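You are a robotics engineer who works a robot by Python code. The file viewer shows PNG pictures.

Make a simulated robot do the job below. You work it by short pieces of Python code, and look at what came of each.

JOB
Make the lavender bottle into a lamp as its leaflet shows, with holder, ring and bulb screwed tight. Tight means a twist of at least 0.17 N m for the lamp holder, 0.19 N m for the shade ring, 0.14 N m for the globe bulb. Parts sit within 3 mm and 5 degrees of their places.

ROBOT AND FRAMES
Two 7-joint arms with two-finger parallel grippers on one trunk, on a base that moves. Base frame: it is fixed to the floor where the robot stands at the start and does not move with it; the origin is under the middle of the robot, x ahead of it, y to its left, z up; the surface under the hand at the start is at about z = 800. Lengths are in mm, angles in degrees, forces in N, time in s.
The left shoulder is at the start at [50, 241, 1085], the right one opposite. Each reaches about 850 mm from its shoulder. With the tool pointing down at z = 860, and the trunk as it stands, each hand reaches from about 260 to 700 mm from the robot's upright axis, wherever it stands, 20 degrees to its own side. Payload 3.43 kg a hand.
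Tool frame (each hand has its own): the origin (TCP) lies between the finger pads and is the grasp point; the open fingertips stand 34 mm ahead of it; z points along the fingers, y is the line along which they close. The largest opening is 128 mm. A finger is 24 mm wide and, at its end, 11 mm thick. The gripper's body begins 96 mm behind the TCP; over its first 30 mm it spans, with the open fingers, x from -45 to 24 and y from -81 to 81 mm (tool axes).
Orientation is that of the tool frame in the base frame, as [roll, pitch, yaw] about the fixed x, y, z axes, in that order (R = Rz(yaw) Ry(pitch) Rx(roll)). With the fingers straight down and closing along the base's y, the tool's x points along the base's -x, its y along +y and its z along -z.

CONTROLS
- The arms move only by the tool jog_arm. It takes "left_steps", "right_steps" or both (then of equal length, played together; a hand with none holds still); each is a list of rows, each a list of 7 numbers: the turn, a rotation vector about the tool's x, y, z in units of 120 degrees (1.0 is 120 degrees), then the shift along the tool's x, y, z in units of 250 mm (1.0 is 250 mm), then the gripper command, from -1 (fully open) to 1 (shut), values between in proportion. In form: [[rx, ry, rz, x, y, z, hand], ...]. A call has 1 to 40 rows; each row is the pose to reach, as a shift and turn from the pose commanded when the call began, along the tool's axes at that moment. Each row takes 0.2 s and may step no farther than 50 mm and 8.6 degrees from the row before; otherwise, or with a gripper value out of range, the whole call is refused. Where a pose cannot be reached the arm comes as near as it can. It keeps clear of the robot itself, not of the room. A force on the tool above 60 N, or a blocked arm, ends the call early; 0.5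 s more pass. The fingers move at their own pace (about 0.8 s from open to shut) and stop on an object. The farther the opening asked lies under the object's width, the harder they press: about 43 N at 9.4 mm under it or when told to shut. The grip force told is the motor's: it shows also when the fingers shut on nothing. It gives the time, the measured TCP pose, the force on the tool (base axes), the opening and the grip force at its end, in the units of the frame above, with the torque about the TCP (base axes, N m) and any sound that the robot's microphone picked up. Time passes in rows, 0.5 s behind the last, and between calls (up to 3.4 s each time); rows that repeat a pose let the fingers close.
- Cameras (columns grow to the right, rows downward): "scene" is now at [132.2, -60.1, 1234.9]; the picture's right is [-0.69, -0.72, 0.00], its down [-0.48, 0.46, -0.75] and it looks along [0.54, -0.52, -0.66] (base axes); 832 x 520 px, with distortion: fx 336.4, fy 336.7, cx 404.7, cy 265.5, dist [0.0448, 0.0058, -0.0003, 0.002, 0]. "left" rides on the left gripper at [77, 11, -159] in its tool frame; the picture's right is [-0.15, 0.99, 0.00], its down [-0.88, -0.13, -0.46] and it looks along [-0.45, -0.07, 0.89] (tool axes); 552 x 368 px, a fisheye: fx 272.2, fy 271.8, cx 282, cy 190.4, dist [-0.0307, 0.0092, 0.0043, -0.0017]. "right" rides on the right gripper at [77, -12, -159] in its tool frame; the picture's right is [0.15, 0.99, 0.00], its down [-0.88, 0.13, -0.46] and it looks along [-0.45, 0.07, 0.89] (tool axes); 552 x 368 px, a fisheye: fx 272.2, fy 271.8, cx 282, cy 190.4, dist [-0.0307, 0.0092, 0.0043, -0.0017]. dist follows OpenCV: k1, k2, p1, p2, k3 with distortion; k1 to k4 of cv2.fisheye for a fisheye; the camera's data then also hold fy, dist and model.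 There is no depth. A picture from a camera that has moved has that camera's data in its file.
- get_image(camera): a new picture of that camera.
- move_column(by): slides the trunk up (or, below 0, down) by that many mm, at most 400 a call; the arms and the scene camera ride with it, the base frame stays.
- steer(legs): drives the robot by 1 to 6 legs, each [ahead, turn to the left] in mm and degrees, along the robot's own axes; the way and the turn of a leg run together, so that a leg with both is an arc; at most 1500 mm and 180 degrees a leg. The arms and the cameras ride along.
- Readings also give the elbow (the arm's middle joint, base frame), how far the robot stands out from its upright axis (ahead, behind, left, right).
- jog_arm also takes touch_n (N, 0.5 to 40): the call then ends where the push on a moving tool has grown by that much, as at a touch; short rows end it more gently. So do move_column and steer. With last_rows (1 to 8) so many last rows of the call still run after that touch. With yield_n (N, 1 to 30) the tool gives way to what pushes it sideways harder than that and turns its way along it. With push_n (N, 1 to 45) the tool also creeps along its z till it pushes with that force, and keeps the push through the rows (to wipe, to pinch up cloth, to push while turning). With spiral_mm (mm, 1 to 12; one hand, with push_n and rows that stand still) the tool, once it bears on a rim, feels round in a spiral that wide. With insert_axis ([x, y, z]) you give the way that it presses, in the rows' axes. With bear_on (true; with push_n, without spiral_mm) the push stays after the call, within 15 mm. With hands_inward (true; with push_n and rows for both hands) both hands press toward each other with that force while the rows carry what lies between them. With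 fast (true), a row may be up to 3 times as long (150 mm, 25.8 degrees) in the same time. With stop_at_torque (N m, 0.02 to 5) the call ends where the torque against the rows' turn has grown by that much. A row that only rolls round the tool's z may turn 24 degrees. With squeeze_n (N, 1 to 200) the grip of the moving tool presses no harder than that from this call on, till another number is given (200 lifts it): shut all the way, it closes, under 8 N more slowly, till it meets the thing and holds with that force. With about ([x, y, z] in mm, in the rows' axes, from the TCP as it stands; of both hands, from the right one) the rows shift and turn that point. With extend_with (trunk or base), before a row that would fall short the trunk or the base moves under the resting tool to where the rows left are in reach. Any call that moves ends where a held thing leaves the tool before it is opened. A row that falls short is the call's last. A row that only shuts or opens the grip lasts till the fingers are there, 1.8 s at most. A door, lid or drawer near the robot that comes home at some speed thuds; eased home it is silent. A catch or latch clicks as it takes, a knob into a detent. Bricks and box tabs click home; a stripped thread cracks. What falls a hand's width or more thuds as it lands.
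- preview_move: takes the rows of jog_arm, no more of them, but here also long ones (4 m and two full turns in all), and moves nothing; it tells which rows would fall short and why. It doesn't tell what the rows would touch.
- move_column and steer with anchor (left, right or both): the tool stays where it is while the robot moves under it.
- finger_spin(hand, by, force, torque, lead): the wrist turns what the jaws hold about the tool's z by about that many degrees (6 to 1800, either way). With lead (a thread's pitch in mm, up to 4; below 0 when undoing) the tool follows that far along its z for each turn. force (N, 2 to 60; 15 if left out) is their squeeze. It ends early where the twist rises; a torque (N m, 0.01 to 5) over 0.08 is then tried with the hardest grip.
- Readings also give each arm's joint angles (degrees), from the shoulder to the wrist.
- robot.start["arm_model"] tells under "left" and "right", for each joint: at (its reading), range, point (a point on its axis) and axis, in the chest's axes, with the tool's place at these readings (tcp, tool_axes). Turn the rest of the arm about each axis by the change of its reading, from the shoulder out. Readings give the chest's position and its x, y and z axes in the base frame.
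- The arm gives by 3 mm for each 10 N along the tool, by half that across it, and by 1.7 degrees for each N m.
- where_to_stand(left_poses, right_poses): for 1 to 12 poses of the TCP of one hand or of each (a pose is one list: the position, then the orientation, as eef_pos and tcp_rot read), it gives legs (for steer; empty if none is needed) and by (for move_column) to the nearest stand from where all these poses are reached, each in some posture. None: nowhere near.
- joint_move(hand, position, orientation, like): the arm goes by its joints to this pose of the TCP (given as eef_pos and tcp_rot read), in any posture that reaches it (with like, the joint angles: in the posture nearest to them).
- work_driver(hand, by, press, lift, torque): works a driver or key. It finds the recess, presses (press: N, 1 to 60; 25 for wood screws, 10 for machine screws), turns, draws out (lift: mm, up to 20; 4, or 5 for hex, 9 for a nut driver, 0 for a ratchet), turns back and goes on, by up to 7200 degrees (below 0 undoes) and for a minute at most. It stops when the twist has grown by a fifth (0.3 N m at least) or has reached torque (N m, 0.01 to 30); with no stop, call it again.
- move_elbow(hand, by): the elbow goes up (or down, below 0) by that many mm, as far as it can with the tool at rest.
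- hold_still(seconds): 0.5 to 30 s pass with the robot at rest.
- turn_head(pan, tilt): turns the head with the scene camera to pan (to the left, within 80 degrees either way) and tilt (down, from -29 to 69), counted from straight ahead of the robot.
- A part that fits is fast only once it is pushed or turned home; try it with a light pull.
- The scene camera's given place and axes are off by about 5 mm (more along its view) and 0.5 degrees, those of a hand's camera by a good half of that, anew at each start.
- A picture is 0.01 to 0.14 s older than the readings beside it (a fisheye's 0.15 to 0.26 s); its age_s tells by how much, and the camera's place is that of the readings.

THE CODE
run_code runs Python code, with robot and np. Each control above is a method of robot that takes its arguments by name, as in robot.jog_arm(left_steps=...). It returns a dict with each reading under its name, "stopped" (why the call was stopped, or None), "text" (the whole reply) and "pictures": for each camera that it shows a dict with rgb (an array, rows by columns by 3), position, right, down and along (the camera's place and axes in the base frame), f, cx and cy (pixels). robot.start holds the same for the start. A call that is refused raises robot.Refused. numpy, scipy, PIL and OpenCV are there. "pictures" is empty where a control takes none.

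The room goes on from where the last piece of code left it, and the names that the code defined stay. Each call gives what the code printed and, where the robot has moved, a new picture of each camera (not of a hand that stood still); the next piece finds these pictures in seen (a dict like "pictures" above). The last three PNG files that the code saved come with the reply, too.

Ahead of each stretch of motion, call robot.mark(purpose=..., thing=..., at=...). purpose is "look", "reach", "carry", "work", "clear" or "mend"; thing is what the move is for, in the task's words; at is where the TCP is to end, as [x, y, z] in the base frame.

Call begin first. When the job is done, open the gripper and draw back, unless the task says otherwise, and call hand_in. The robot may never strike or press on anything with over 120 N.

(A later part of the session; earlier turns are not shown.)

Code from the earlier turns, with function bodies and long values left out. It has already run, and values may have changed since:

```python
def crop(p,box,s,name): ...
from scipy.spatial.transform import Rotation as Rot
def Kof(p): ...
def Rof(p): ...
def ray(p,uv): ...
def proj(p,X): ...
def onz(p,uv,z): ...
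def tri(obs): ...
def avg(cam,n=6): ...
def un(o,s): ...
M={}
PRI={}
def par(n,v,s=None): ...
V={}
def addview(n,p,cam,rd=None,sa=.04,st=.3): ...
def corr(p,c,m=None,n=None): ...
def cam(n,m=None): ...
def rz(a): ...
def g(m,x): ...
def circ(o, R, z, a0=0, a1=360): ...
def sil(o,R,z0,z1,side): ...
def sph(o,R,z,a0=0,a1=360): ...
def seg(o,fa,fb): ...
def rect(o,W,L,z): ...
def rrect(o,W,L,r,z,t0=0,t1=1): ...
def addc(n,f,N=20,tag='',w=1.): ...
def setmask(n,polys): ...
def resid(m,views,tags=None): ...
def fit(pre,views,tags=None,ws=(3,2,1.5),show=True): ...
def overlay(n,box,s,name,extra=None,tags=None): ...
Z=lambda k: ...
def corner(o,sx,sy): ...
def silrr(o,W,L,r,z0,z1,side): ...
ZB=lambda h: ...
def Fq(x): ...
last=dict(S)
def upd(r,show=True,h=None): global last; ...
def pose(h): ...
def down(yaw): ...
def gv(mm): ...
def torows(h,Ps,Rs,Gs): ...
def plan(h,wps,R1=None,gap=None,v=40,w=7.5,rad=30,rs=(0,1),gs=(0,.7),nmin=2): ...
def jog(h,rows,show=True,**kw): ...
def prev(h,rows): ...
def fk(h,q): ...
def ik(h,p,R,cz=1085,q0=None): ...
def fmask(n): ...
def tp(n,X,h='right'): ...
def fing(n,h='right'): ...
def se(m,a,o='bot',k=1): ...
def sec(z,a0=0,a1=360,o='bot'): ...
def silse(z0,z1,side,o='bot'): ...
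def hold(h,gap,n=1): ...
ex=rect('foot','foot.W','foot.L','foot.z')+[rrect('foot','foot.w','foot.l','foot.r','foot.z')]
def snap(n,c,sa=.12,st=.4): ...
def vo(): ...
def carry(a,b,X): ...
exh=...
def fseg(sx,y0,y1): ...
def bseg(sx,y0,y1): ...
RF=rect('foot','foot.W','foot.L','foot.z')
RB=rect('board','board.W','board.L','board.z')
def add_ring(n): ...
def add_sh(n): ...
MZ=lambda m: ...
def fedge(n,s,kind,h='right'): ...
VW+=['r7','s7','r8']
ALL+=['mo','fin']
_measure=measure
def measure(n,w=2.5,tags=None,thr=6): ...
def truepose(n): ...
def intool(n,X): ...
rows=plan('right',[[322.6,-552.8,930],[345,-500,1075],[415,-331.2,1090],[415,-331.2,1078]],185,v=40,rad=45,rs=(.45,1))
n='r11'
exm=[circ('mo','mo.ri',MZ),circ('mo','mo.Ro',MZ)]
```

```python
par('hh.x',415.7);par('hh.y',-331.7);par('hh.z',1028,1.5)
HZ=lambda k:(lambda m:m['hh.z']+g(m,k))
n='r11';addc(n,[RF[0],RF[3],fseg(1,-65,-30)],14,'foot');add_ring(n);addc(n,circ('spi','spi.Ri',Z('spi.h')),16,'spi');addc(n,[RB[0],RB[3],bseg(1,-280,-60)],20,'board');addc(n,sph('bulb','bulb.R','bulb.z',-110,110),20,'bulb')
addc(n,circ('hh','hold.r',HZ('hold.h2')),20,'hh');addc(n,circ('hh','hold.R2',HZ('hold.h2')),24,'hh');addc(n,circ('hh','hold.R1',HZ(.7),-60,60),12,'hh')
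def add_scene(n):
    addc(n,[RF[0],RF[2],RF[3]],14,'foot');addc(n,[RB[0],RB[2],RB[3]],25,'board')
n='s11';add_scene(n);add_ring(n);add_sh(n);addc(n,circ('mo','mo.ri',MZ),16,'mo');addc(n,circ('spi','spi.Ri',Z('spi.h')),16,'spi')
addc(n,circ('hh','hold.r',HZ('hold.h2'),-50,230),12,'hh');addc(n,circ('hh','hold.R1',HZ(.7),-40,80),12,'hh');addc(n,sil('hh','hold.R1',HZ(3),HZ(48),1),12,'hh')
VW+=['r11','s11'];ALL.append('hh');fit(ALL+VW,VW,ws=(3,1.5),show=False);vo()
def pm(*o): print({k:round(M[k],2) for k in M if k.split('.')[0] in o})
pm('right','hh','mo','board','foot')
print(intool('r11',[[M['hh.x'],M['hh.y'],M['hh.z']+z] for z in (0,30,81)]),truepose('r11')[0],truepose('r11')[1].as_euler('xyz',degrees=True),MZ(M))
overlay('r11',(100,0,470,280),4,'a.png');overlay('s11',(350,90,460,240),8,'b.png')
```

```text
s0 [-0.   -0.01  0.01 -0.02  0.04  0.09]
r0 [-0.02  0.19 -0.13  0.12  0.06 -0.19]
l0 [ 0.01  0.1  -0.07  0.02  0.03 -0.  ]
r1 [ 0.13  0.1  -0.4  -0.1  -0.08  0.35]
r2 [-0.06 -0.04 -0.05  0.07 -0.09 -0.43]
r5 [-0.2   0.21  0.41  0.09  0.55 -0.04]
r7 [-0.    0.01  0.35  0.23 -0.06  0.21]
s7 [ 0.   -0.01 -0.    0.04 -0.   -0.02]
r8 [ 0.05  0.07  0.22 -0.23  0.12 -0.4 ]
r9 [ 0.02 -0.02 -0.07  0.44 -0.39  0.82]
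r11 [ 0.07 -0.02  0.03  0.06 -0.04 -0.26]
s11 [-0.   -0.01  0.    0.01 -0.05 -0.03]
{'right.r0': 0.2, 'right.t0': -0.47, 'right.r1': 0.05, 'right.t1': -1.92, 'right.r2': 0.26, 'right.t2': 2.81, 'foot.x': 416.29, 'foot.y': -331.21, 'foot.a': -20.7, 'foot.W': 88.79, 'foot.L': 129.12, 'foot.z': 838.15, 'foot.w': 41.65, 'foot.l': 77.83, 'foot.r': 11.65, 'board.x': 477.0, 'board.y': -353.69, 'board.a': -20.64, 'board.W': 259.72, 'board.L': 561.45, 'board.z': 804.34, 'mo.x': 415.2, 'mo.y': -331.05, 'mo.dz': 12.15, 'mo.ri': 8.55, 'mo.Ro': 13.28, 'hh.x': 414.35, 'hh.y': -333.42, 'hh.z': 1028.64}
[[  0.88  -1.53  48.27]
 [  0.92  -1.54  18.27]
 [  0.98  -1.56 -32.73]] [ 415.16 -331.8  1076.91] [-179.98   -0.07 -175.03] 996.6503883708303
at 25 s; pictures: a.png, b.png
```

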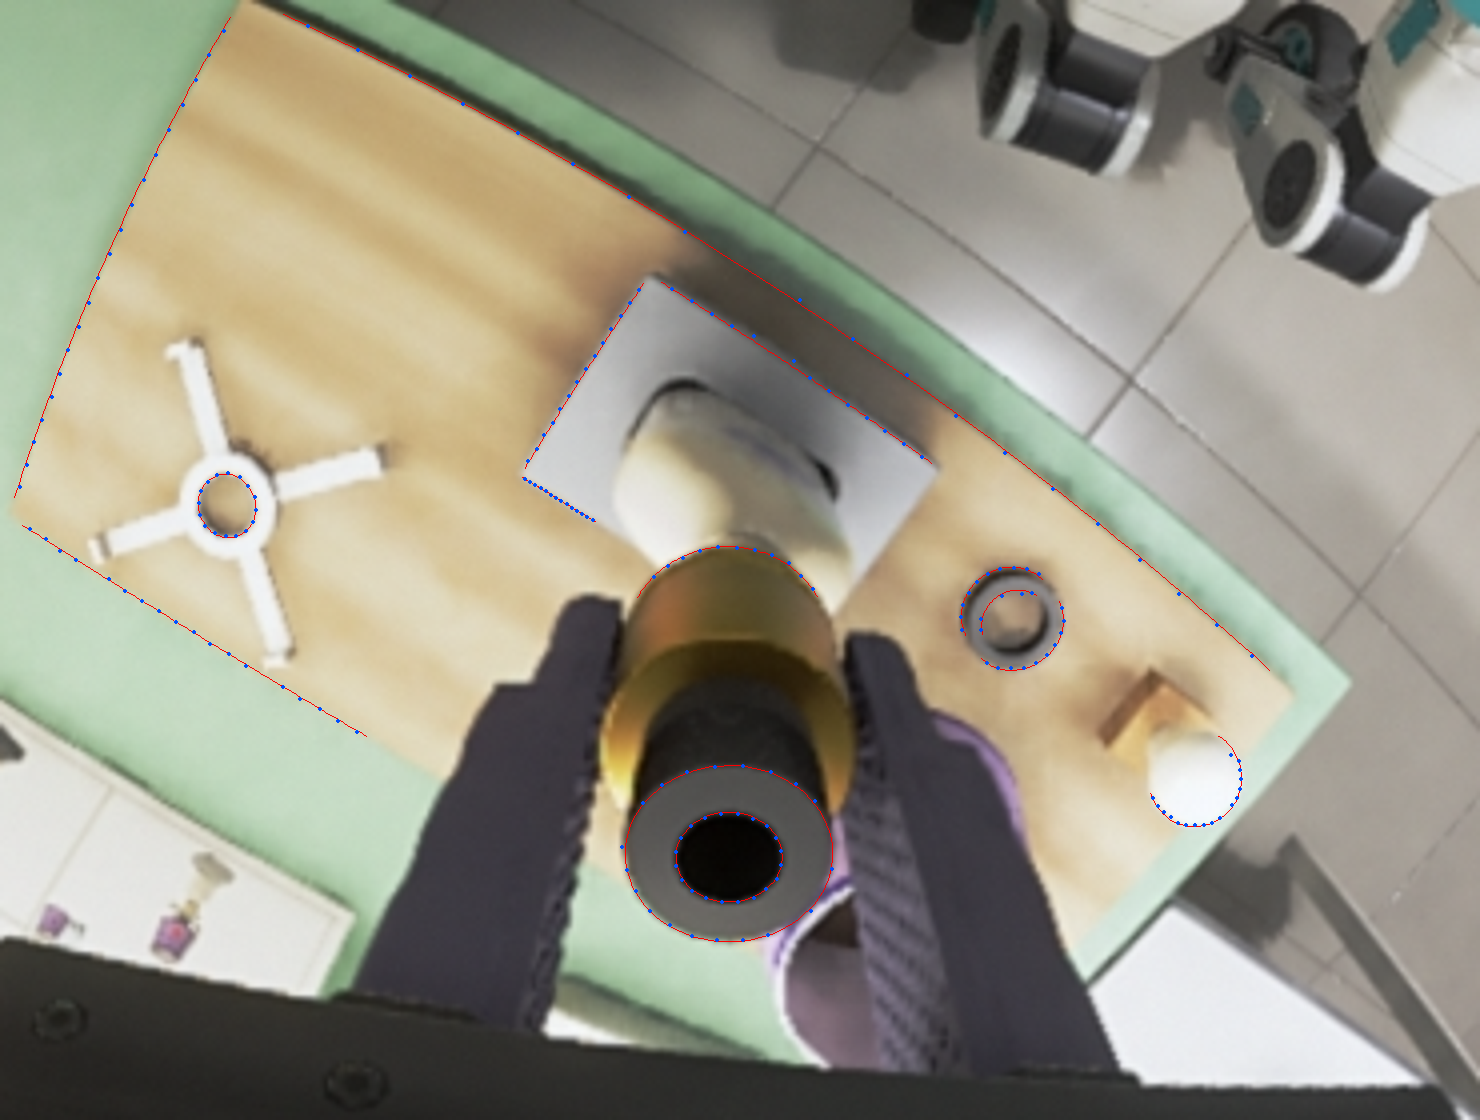

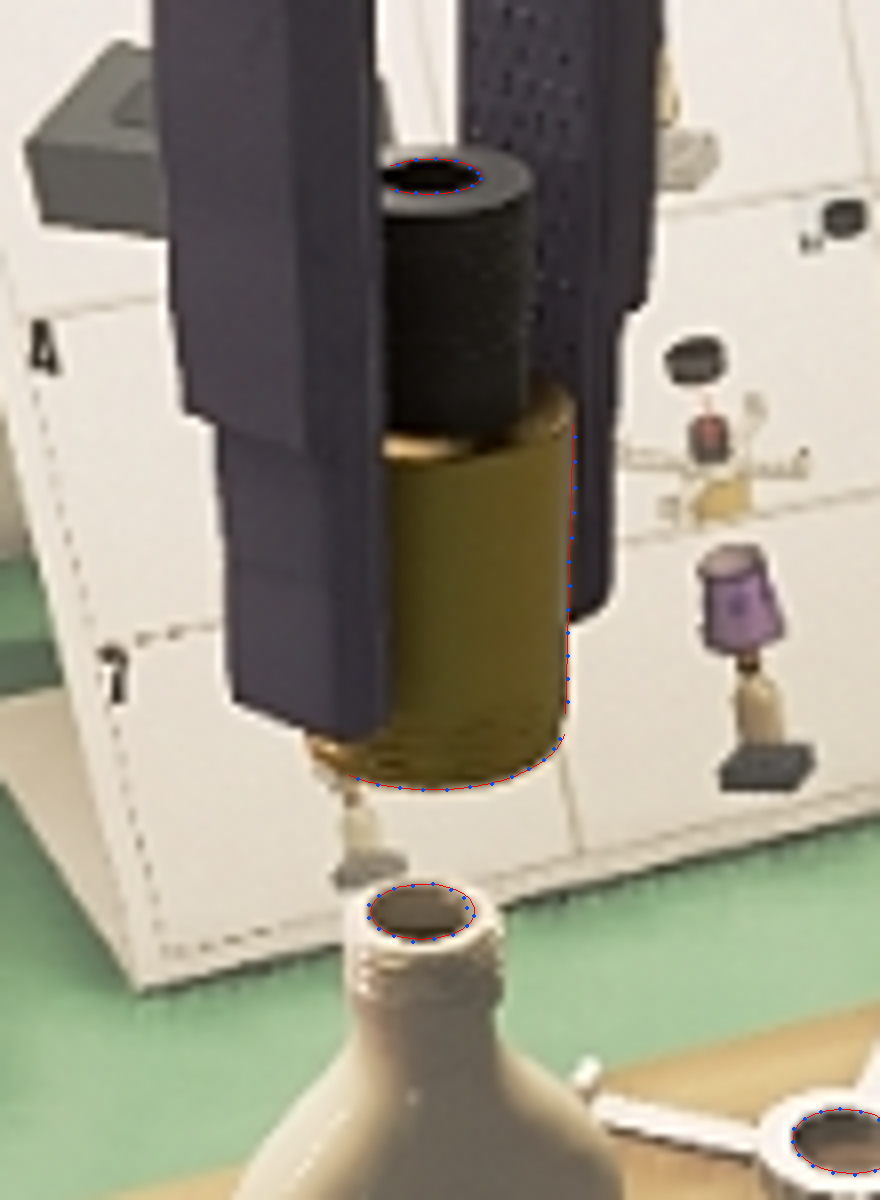

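```python
PRI['fin.c']=(0,2);fit(ALL+VW,VW,ws=(0,),show=False);pm('right','hh','mo','fin')
print(intool('r11',[[M['hh.x'],M['hh.y'],M['hh.z']+z] for z in (0,81)]))
p0,R0=pose('right');d=np.array([M['mo.x']-M['hh.x'],M['mo.y']-M['hh.y'],MZ(M)+3-M['hh.z']]);print(d)
r=jog('right',plan('right',[p0+d*[1,1,.5],p0+d],None,v=12,rad=5))
def held_check(nr,ns,z):
    global VW
    o='h'+nr; par(o+'.x',M['mo.x']);par(o+'.y',M['mo.y']);par(o+'.z',z,.5);HZ=lambda k:(lambda m:m[o+'.z']+g(m,k))
    n=nr;snap(n,'right',.2);addc(n,[RF[0],RF[3],fseg(1,-65,-40)],14,'foot');add_ring(n);addc(n,circ('spi','spi.Ri',Z('spi.h')),16,'spi');addc(n,[RB[0],RB[3],bseg(1,-280,-60)],20,'board')
    addc(n,circ(o,'hold.r',HZ('hold.h2')),20,'hh');addc(n,circ(o,'hold.R2',HZ('hold.h2')),24,'hh');addc(n,circ(o,'hold.R1',HZ(.7),-60,60),12,'hh')
    n=ns;snap(n,'scene');add_scene(n);add_ring(n);add_sh(n)
    addc(n,circ(o,'hold.r',HZ('hold.h2'),-50,230),12,'hh');addc(n,circ(o,'hold.R1',HZ(.7),-40,80),12,'hh');addc(n,sil(o,'hold.R1',HZ(3),HZ(48),1),12,'hh')
    fit([o,nr,ns],[nr,ns],ws=(3,1.5));return o
held_check('r12','s12',pose('right')[0][2]-48.2)
overlay('s12',(350,110,460,260),8,'b.png',exm)
```

```text
{'right.r0': 0.18, 'right.t0': 0.43, 'right.r1': 0.01, 'right.t1': -1.79, 'right.r2': 0.33, 'right.t2': 2.68, 'mo.x': 415.86, 'mo.y': -330.96, 'mo.dz': 12.08, 'mo.ri': 8.56, 'mo.Ro': 13.28, 'fin.dy': 0.31, 'fin.dx': 12.01, 'fin.z': 33.99, 'fin.c': 1.3, 'hh.x': 414.48, 'hh.y': -332.9, 'hh.z': 1028.99}
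[[  1.02  -0.68  47.95]
 [  1.05  -0.78 -33.05]]
[  1.37   1.94 -29.25]
right eef_pos=[414.8, -330.2, 1047.8] tcp_rot=[-180.0, 0.0, -175.1] wrist_force=[-0.6, 0.1, 0.2] moment=[-0.01, -0.02, -0.03] finger_gap=40.4 gripper_force=23.1 joint angles=[-22.0, 131.8, 34.5, 99.4, -51.5, 89.0, -155.3]
  t 26.7 stopped None chest [0.0, 1.0, 1084.0] {"right joints allow a turn about the tool's z of": [340.0, -20.0]}
cost 17.8 n 434 | hr12.x=414.22±0.29, hr12.y=-330.32±0.26, hr12.z=999.10±0.29
at 27 s; pictures: scene, right, b.png
```

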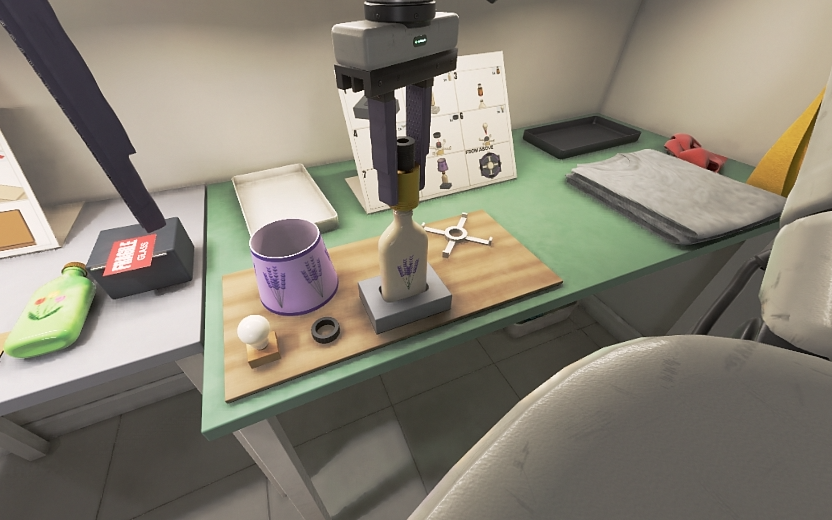

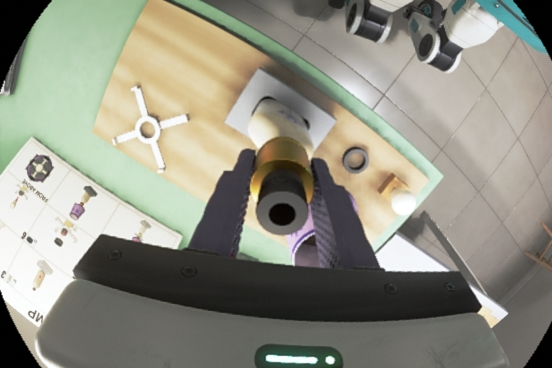

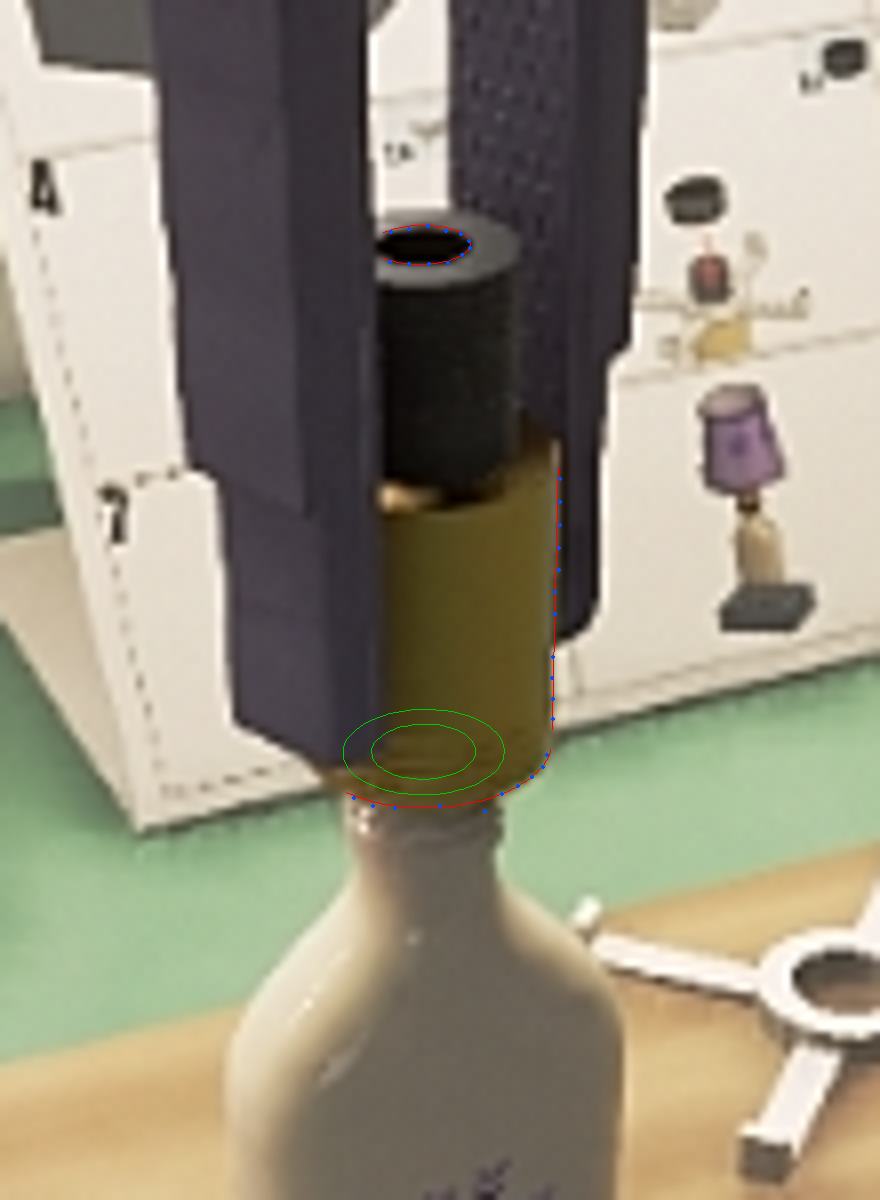

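```python
p0,R0=pose('right');d=np.array([1.5,-.5,0])
zs=[0.5,2,4,6,8,10,12,14,16,18]
r=jog('right',torows('right',[p0+d-[0,0,z] for z in zs],[R0]*len(zs),[1]*len(zs)),touch_n=4)
held_check('r13','s13',pose('right')[0][2]-48.5);print(MZ(M))
overlay('s13',(350,110,460,260),8,'b.png',exm)
```

```text
right eef_pos=[415.6, -330.5, 1037.6] tcp_rot=[-180.0, 0.0, -175.1] wrist_force=[0.2, -0.1, 0.6] moment=[0.01, -0.03, 0.0] finger_gap=40.4 gripper_force=22.6 joint angles=[-22.7, 131.3, 34.0, 100.3, -52.3, 87.6, -155.1]
  t 28.8 stopped stopped in row 8 (right hand): the force on the tool changed by as much as was asked; the commanded pose now lies on the row's line, as far along as the tool got chest [-0.1, 1.2, 1084.0] {"right joints allow a turn about the tool's z of": [340.0, -20.0], 'stopped in row 8 (right hand)': "the force on the tool changed by as much as was asked; the commanded pose now lies on the row's line, as far along as the tool got"}
cost 15.1 n 433 | hr13.x=415.60±0.30, hr13.y=-331.30±0.26, hr13.z=988.50±0.29
996.7399725654766
at 29 s; pictures: scene, right, b.png
```

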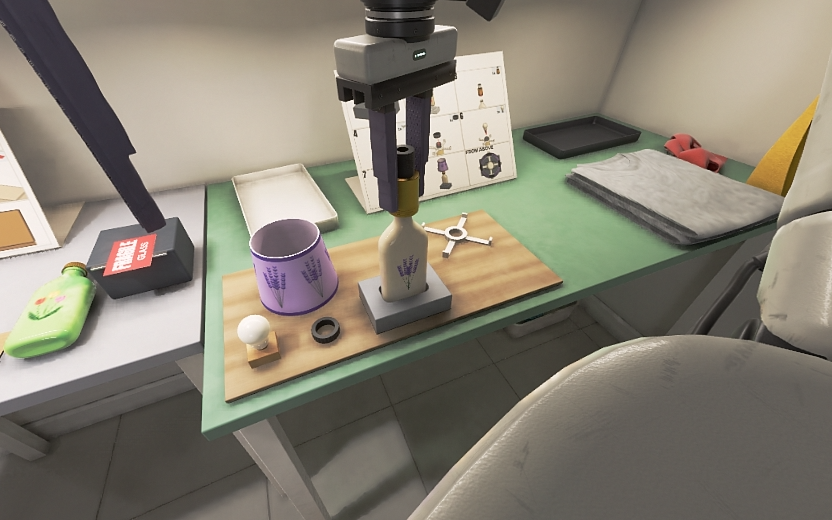

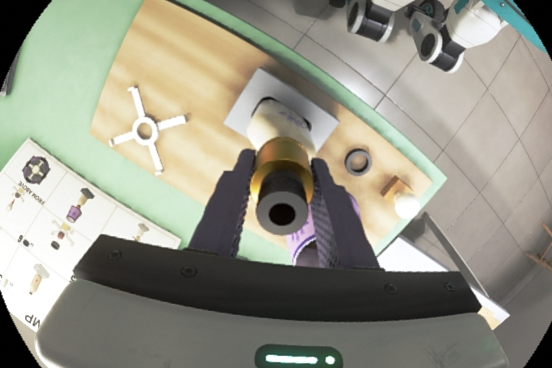

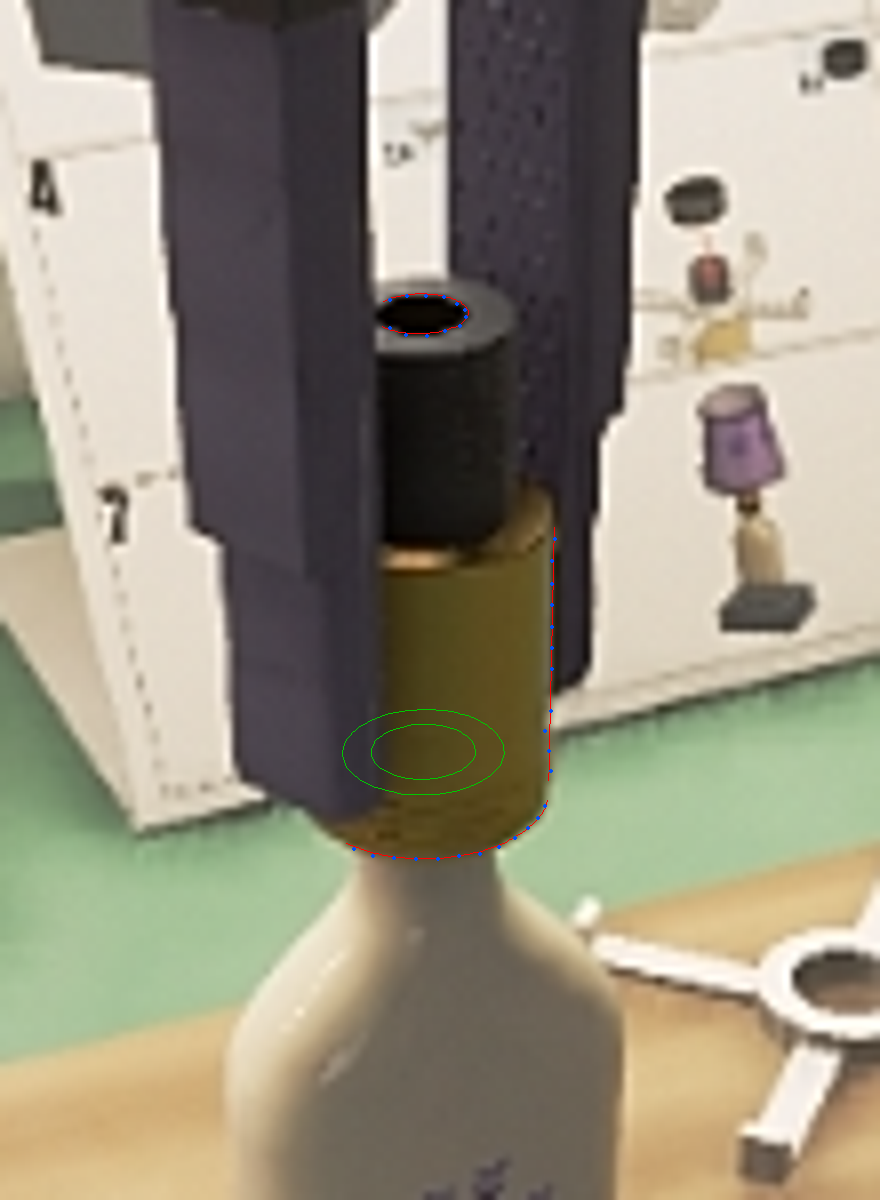

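```python
robot.mark(purpose='work',thing='lamp holder',at=[415.6,-330.5,1032])
def roll(a,step=20,G=1.):
    n=int(np.ceil(abs(a)/step)); return [[0,0,a*(i+1)/n/120,0,0,0,G] for i in range(n)]
try:
    r=jog('right',roll(320),push_n=4,stop_at_torque=.12,squeeze_n=10,about=[1.0,-.7,0])
except robot.Refused as e:
    print(e); r=jog('right',roll(320),push_n=4,stop_at_torque=.12,squeeze_n=10)
print(r['text'])
snap('r14','right',.2);snap('s14','scene')
overlay('s14',(330,110,480,345),6,'b.png',exm+ex);overlay('r14',(130,0,470,280),4,'a.png',ex)
```

```text
right eef_pos=[414.6, -331.2, 1035.3] tcp_rot=[-179.7, 0.0, -134.8] wrist_force=[0.6, 0.4, 3.0] moment=[0.02, -0.06, 0.02] finger_gap=40.7 gripper_force=10.5 joint angles=[-13.2, 147.9, 11.9, 101.1, -35.4, 74.0, 151.5]
  t 32.5 stopped None chest [-0.3, 1.2, 1084.0] {"right joints allow a turn about the tool's z of": [20.0, -340.0]}
clock: 32.5
left_eef_pos: [371.6, -7.5, 1144.7]
left_tcp_rot: [180.0, 0.1, -180.0]
left_wrist_force: [-0.5, -0.5, 0.5]
left_moment: [0.01, 0.0, 0.02]
left_finger_gap: 128.0
left_gripper_force: 0.1
left_joint angles: [123.3, 6.8, -76.5, 76.4, 120.4, -112.3, 79.7]
left_elbow: [307.1, 259.9, 1259.9]
right_eef_pos: [414.6, -331.2, 1035.3]
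right_tcp_rot: [-179.7, 0.0, -134.8]
right_wrist_force: [0.6, 0.4, 3.0]
right_moment: [0.02, -0.06, 0.02]
right_finger_gap: 40.7
right_gripper_force: 10.5
right_joint angles: [-13.2, 147.9, 11.9, 101.1, -35.4, 74.0, 151.5]
right_elbow: [133.7, -405.5, 1336.2]
right joints allow a turn about the tool's z of: [20.0, -340.0]
trunk travel left (down, up): [-255.0, 146.0]
robot x, y, heading: [0.6, 0.0, 0.0]
stands out: [477.0, 280.0, 324.0, 470.0]
chest position: [-0.3, 1.2, 1084.0]
chest axes: [[1.0, 0.0, 0.0002], [0.0, 1.0, -0.0002], [-0.0002, 0.0002, 1.0]]
head pan, tilt: [-44.0, 41.7]
at 32 s; pictures: scene, right, b.png, a.png
```

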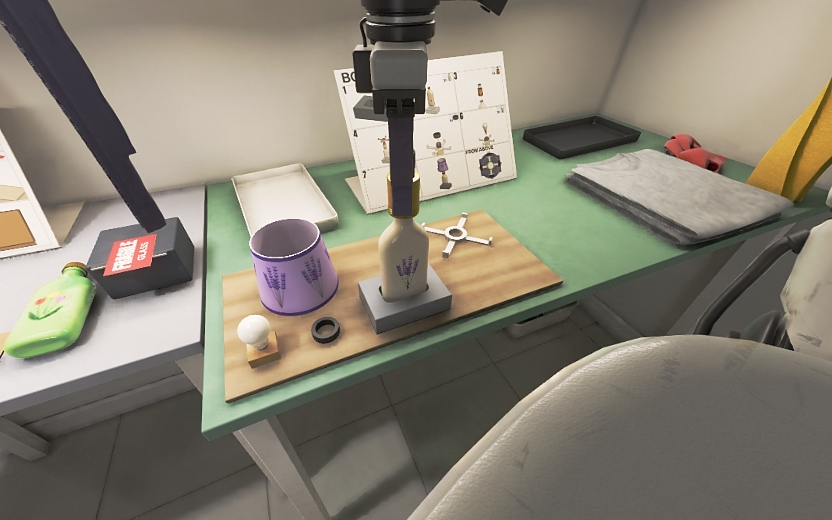

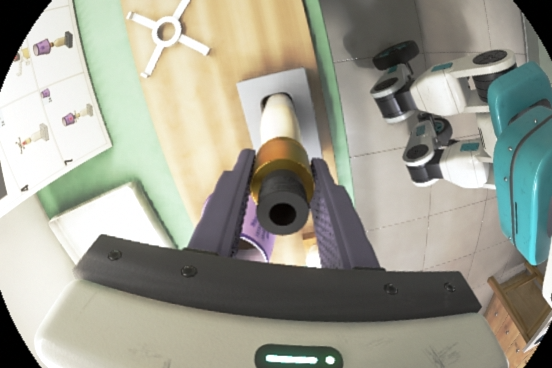

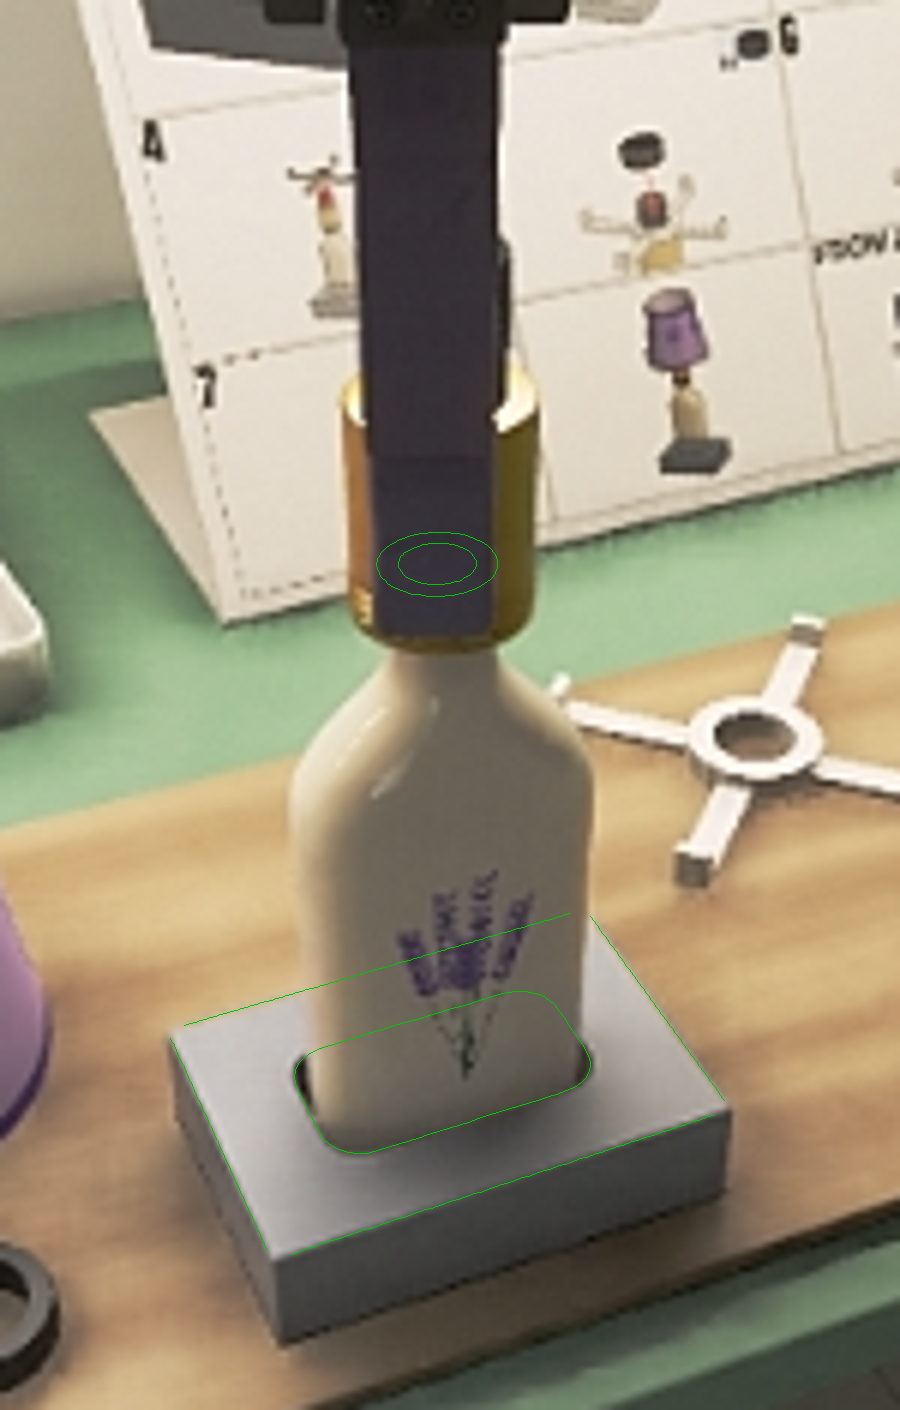

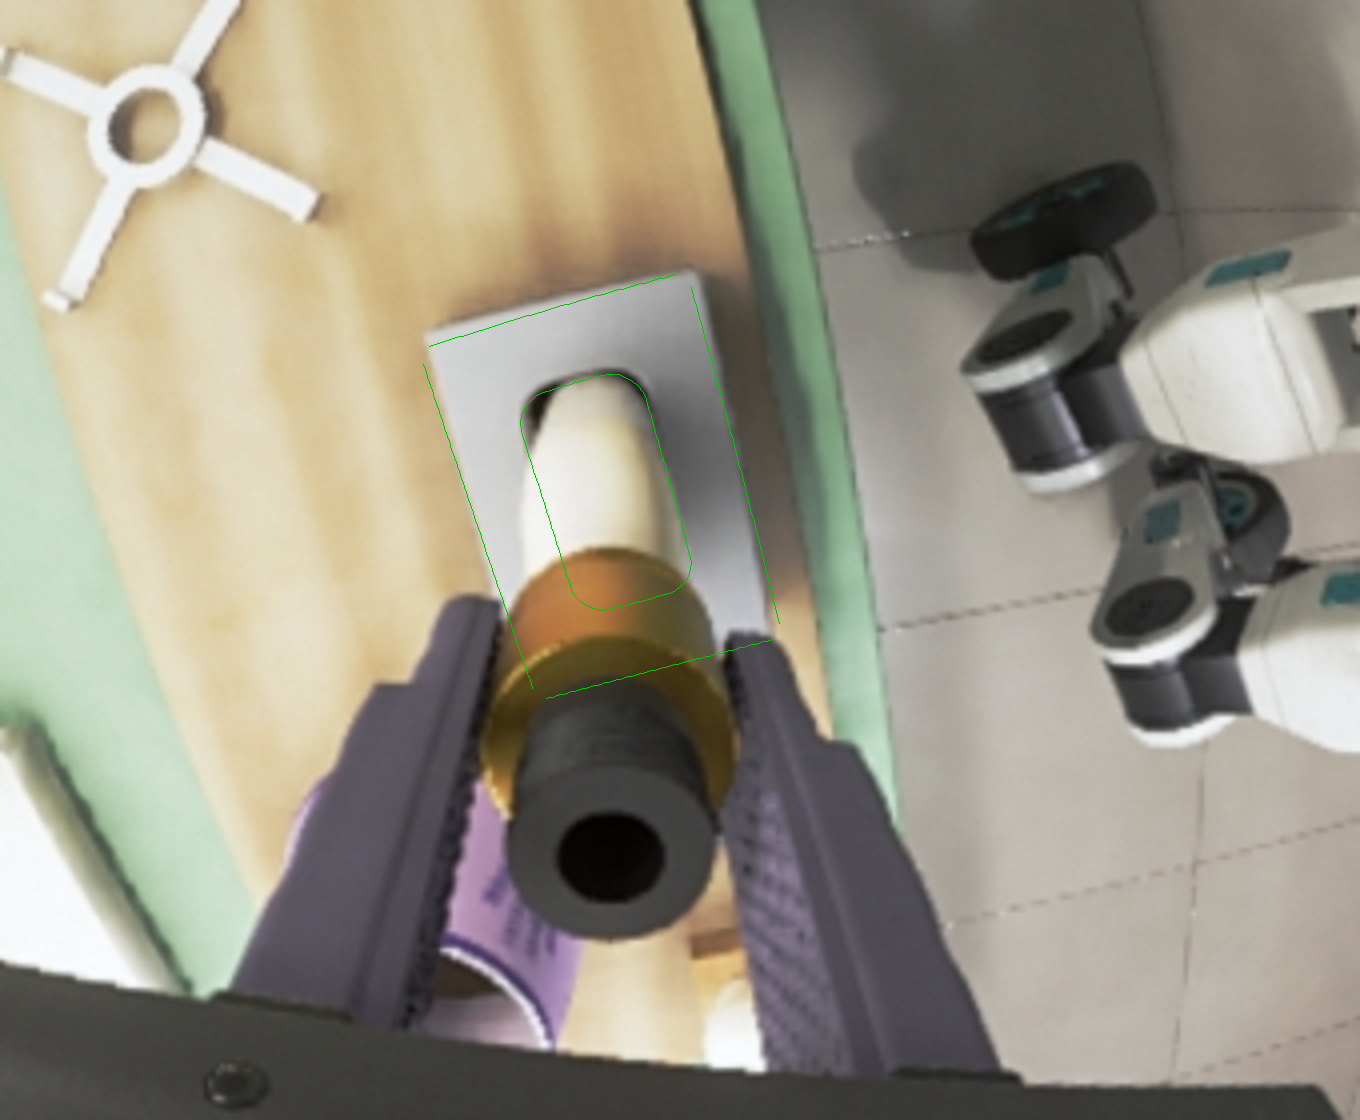

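```python
r=jog('right',hold('right',54,1)+roll(-320,23,gv(54)))
def free_check(nr,ns,z,x=None):
    o='h'+nr; par(o+'.x',M['mo.x']);par(o+'.y',M['mo.y']);par(o+'.z',z,1.5);HZ=lambda k:(lambda m:m[o+'.z']+g(m,k))
    n=nr;snap(n,'right',.2);add_ring(n);addc(n,circ('spi','spi.Ri',Z('spi.h')),16,'spi');addc(n,[RB[0],RB[3],bseg(1,-280,-60)],20,'board')
    addc(n,circ(o,'hold.r',HZ('hold.h2')),20,'hh');addc(n,circ(o,'hold.R2',HZ('hold.h2')),24,'hh');addc(n,circ(o,'hold.R1',HZ(.7),-60,60),12,'hh')
    n=ns;snap(n,'scene');addc(n,[RB[0],RB[2],RB[3]],25,'board');add_ring(n);add_sh(n);addc(n,circ('spi','spi.Ri',Z('spi.h')),16,'spi')
    addc(n,circ(o,'hold.r',HZ('hold.h2'),-50,230),12,'hh');addc(n,circ(o,'hold.R1',HZ(.7),-20,80),12,'hh');addc(n,sil(o,'hold.R1',HZ(3),HZ(48),1),12,'hh')
    fit([o,nr,ns],[nr,ns],ws=(4,2,1.5));t=intool(nr,[M[o+'.x'],M[o+'.y'],M[o+'.z']+30]);print('in tool',t);return t
t=free_check('r15','s15',986)
overlay('s15',(330,110,480,345),6,'b.png',exm+ex);overlay('r15',(130,0,470,280),4,'a.png',ex)
```

```text
right eef_pos=[413.4, -329.7, 1033.9] tcp_rot=[179.9, 0.3, -174.6] wrist_force=[-0.9, -0.5, -1.1] moment=[-0.02, 0.03, -0.02] finger_gap=54.6 gripper_force=0.0 joint angles=[-42.4, 120.4, 63.4, 101.4, -64.9, 100.5, -146.8]
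  t 36.4 stopped None chest [-0.1, 1.1, 1083.8] {"right joints allow a turn about the tool's z of": [340.0, -20.0]}
cost 14.2 n 308 | hr15.x=415.06±0.36, hr15.y=-331.03±0.31, hr15.z=986.14±0.35
in tool [-0.75 -1.73 18.11]
at 36 s; pictures: scene, right, b.png, a.png
```

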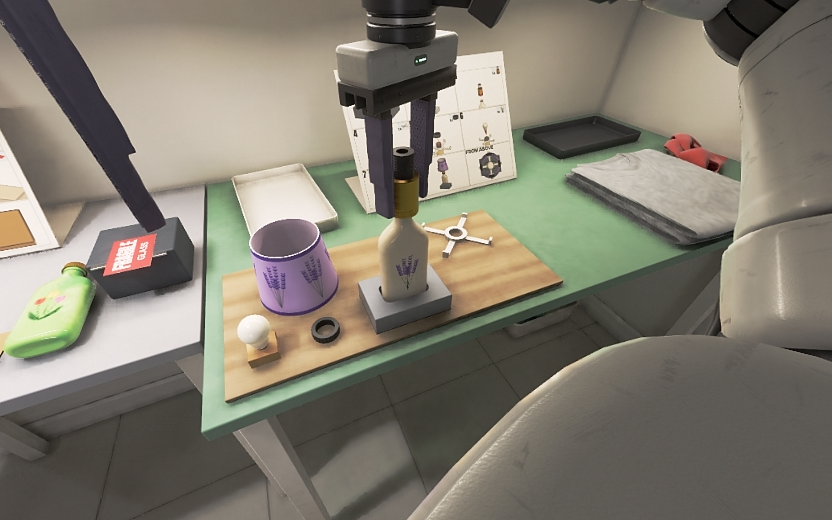

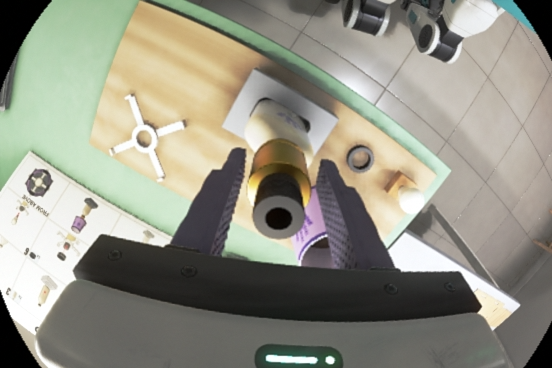

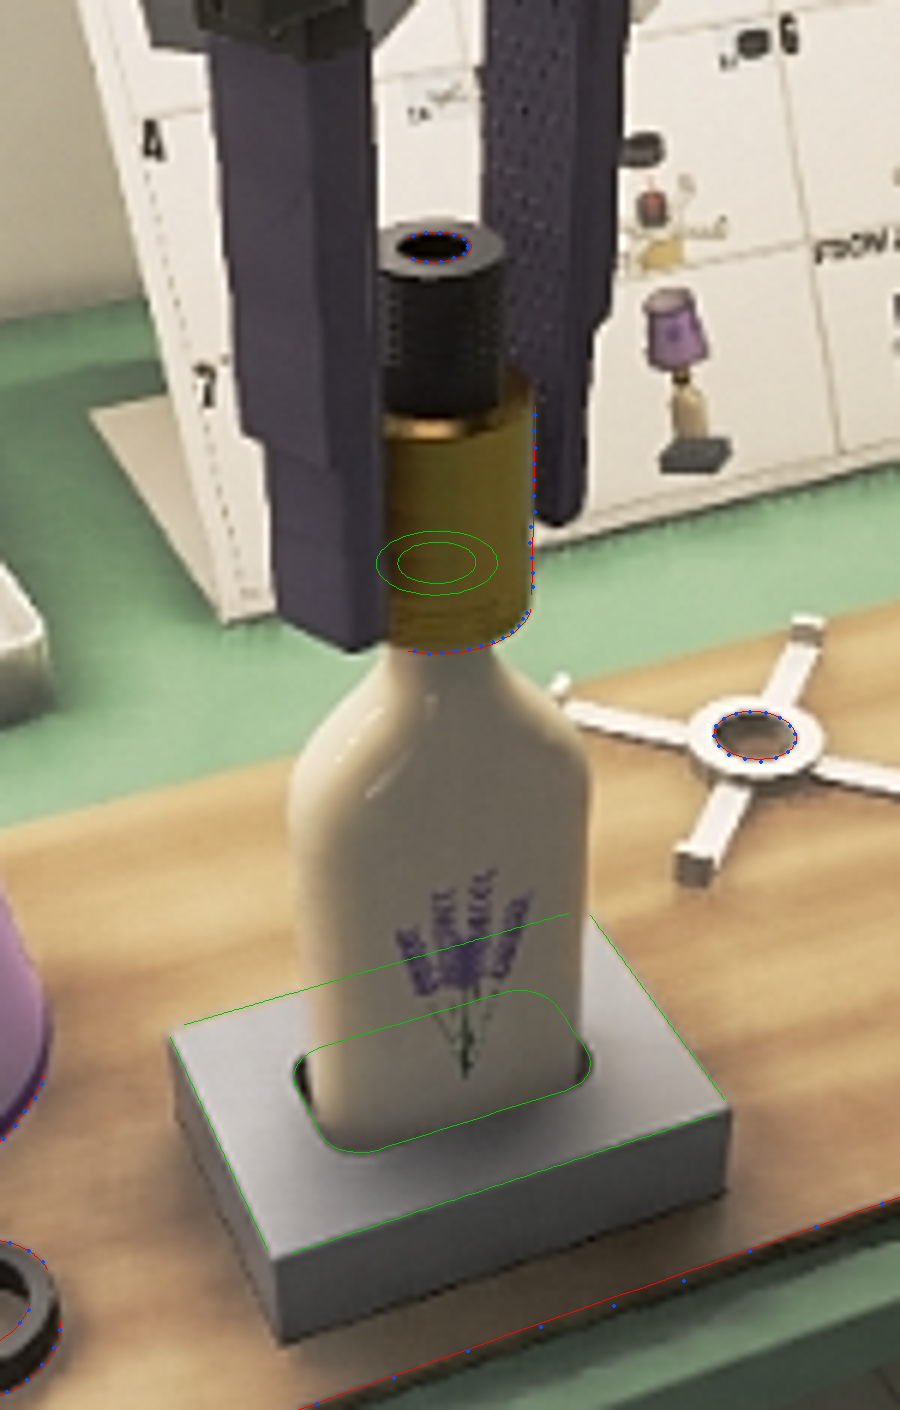

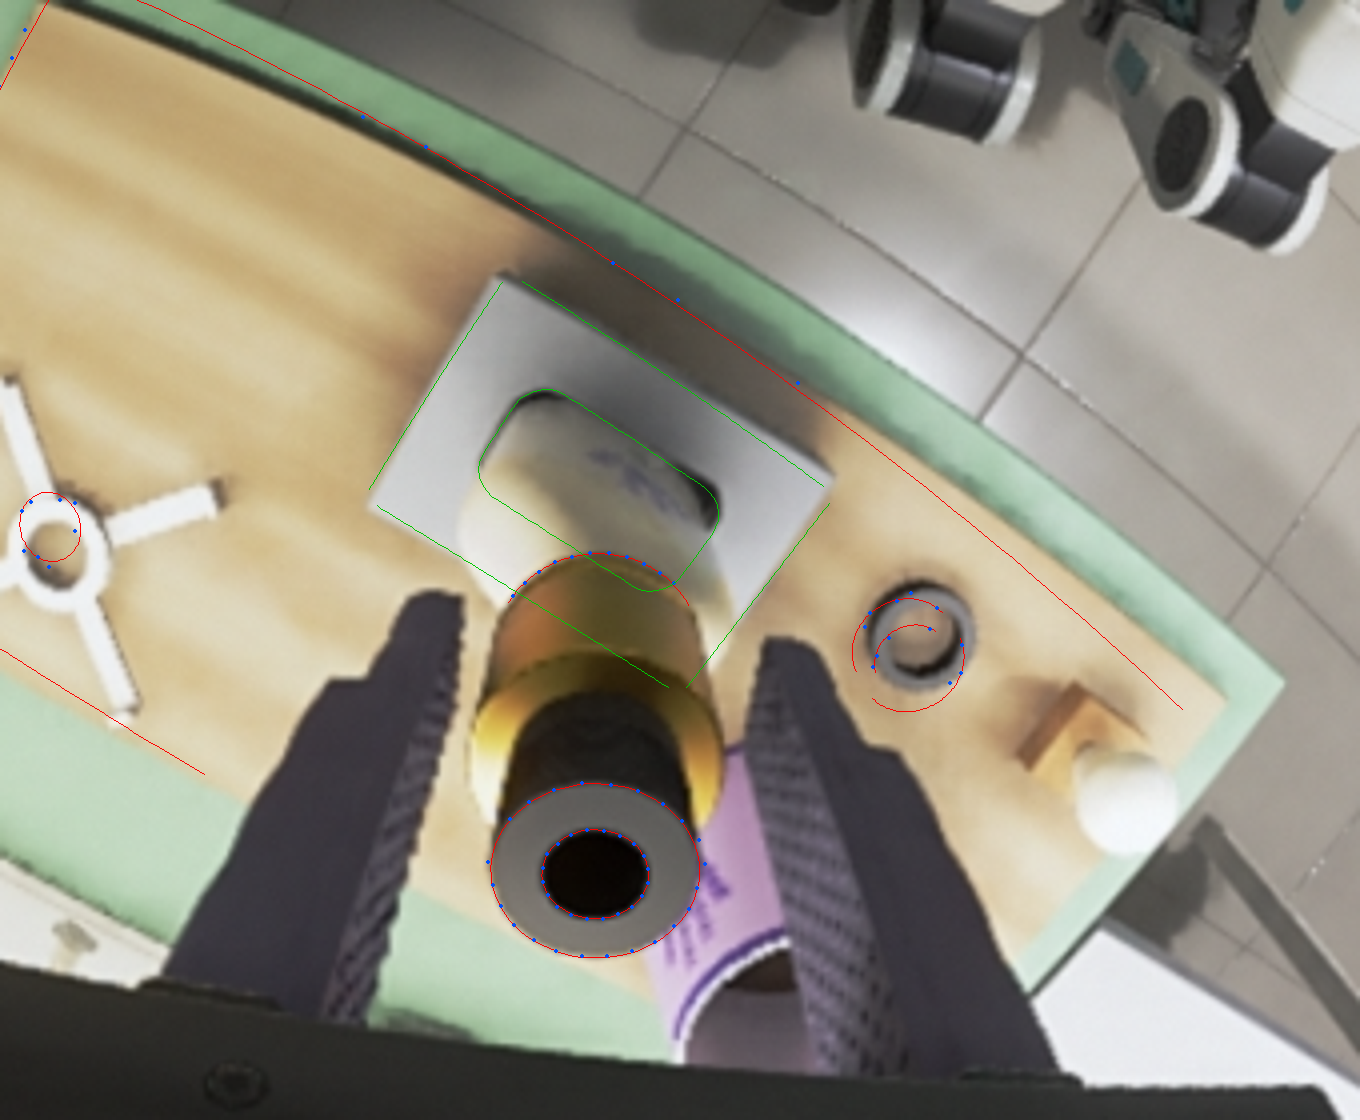

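```python
r=jog('right',[[0,0,0,-1.0/250,-1.2/250,0,gv(46)],[0,0,0,-1.0/250,-1.2/250,0,1]],squeeze_n=10)
r=jog('right',roll(320,16),push_n=4,stop_at_torque=.12)
snap('s16','scene');overlay('s16',(330,110,480,345),6,'b.png',exm+ex)
```

```text
right eef_pos=[416.7, -330.6, 1032.9] tcp_rot=[-179.9, 0.0, -175.0] wrist_force=[0.1, 0.6, 0.0] moment=[0.05, -0.03, 0.0] finger_gap=40.3 gripper_force=13.1 joint angles=[-42.5, 120.8, 63.1, 100.7, -64.9, 100.7, -146.7]
  t 38.0 stopped None chest [-0.1, 1.1, 1083.8] {"right joints allow a turn about the tool's z of": [340.0, -20.0]}
right eef_pos=[416.2, -331.5, 1031.5] tcp_rot=[-180.0, -0.1, -25.5] wrist_force=[-0.7, 0.1, 0.6] moment=[0.01, 0.05, -0.11] finger_gap=40.2 gripper_force=6.4 joint angles=[-18.8, 135.7, 26.0, 101.1, -48.0, 82.4, 52.0]
  t 41.5 stopped stopped in row 15 (right hand): the torque grew by the amount asked; the commanded pose is now the measured one chest [-0.2, 1.2, 1083.8] {"right joints allow a turn about the tool's z of": [130.0, -230.0], 'stopped in row 15 (right hand)': 'the torque grew by the amount asked; the commanded pose is now the measured one'}
at 41 s; pictures: scene, right, b.png
```

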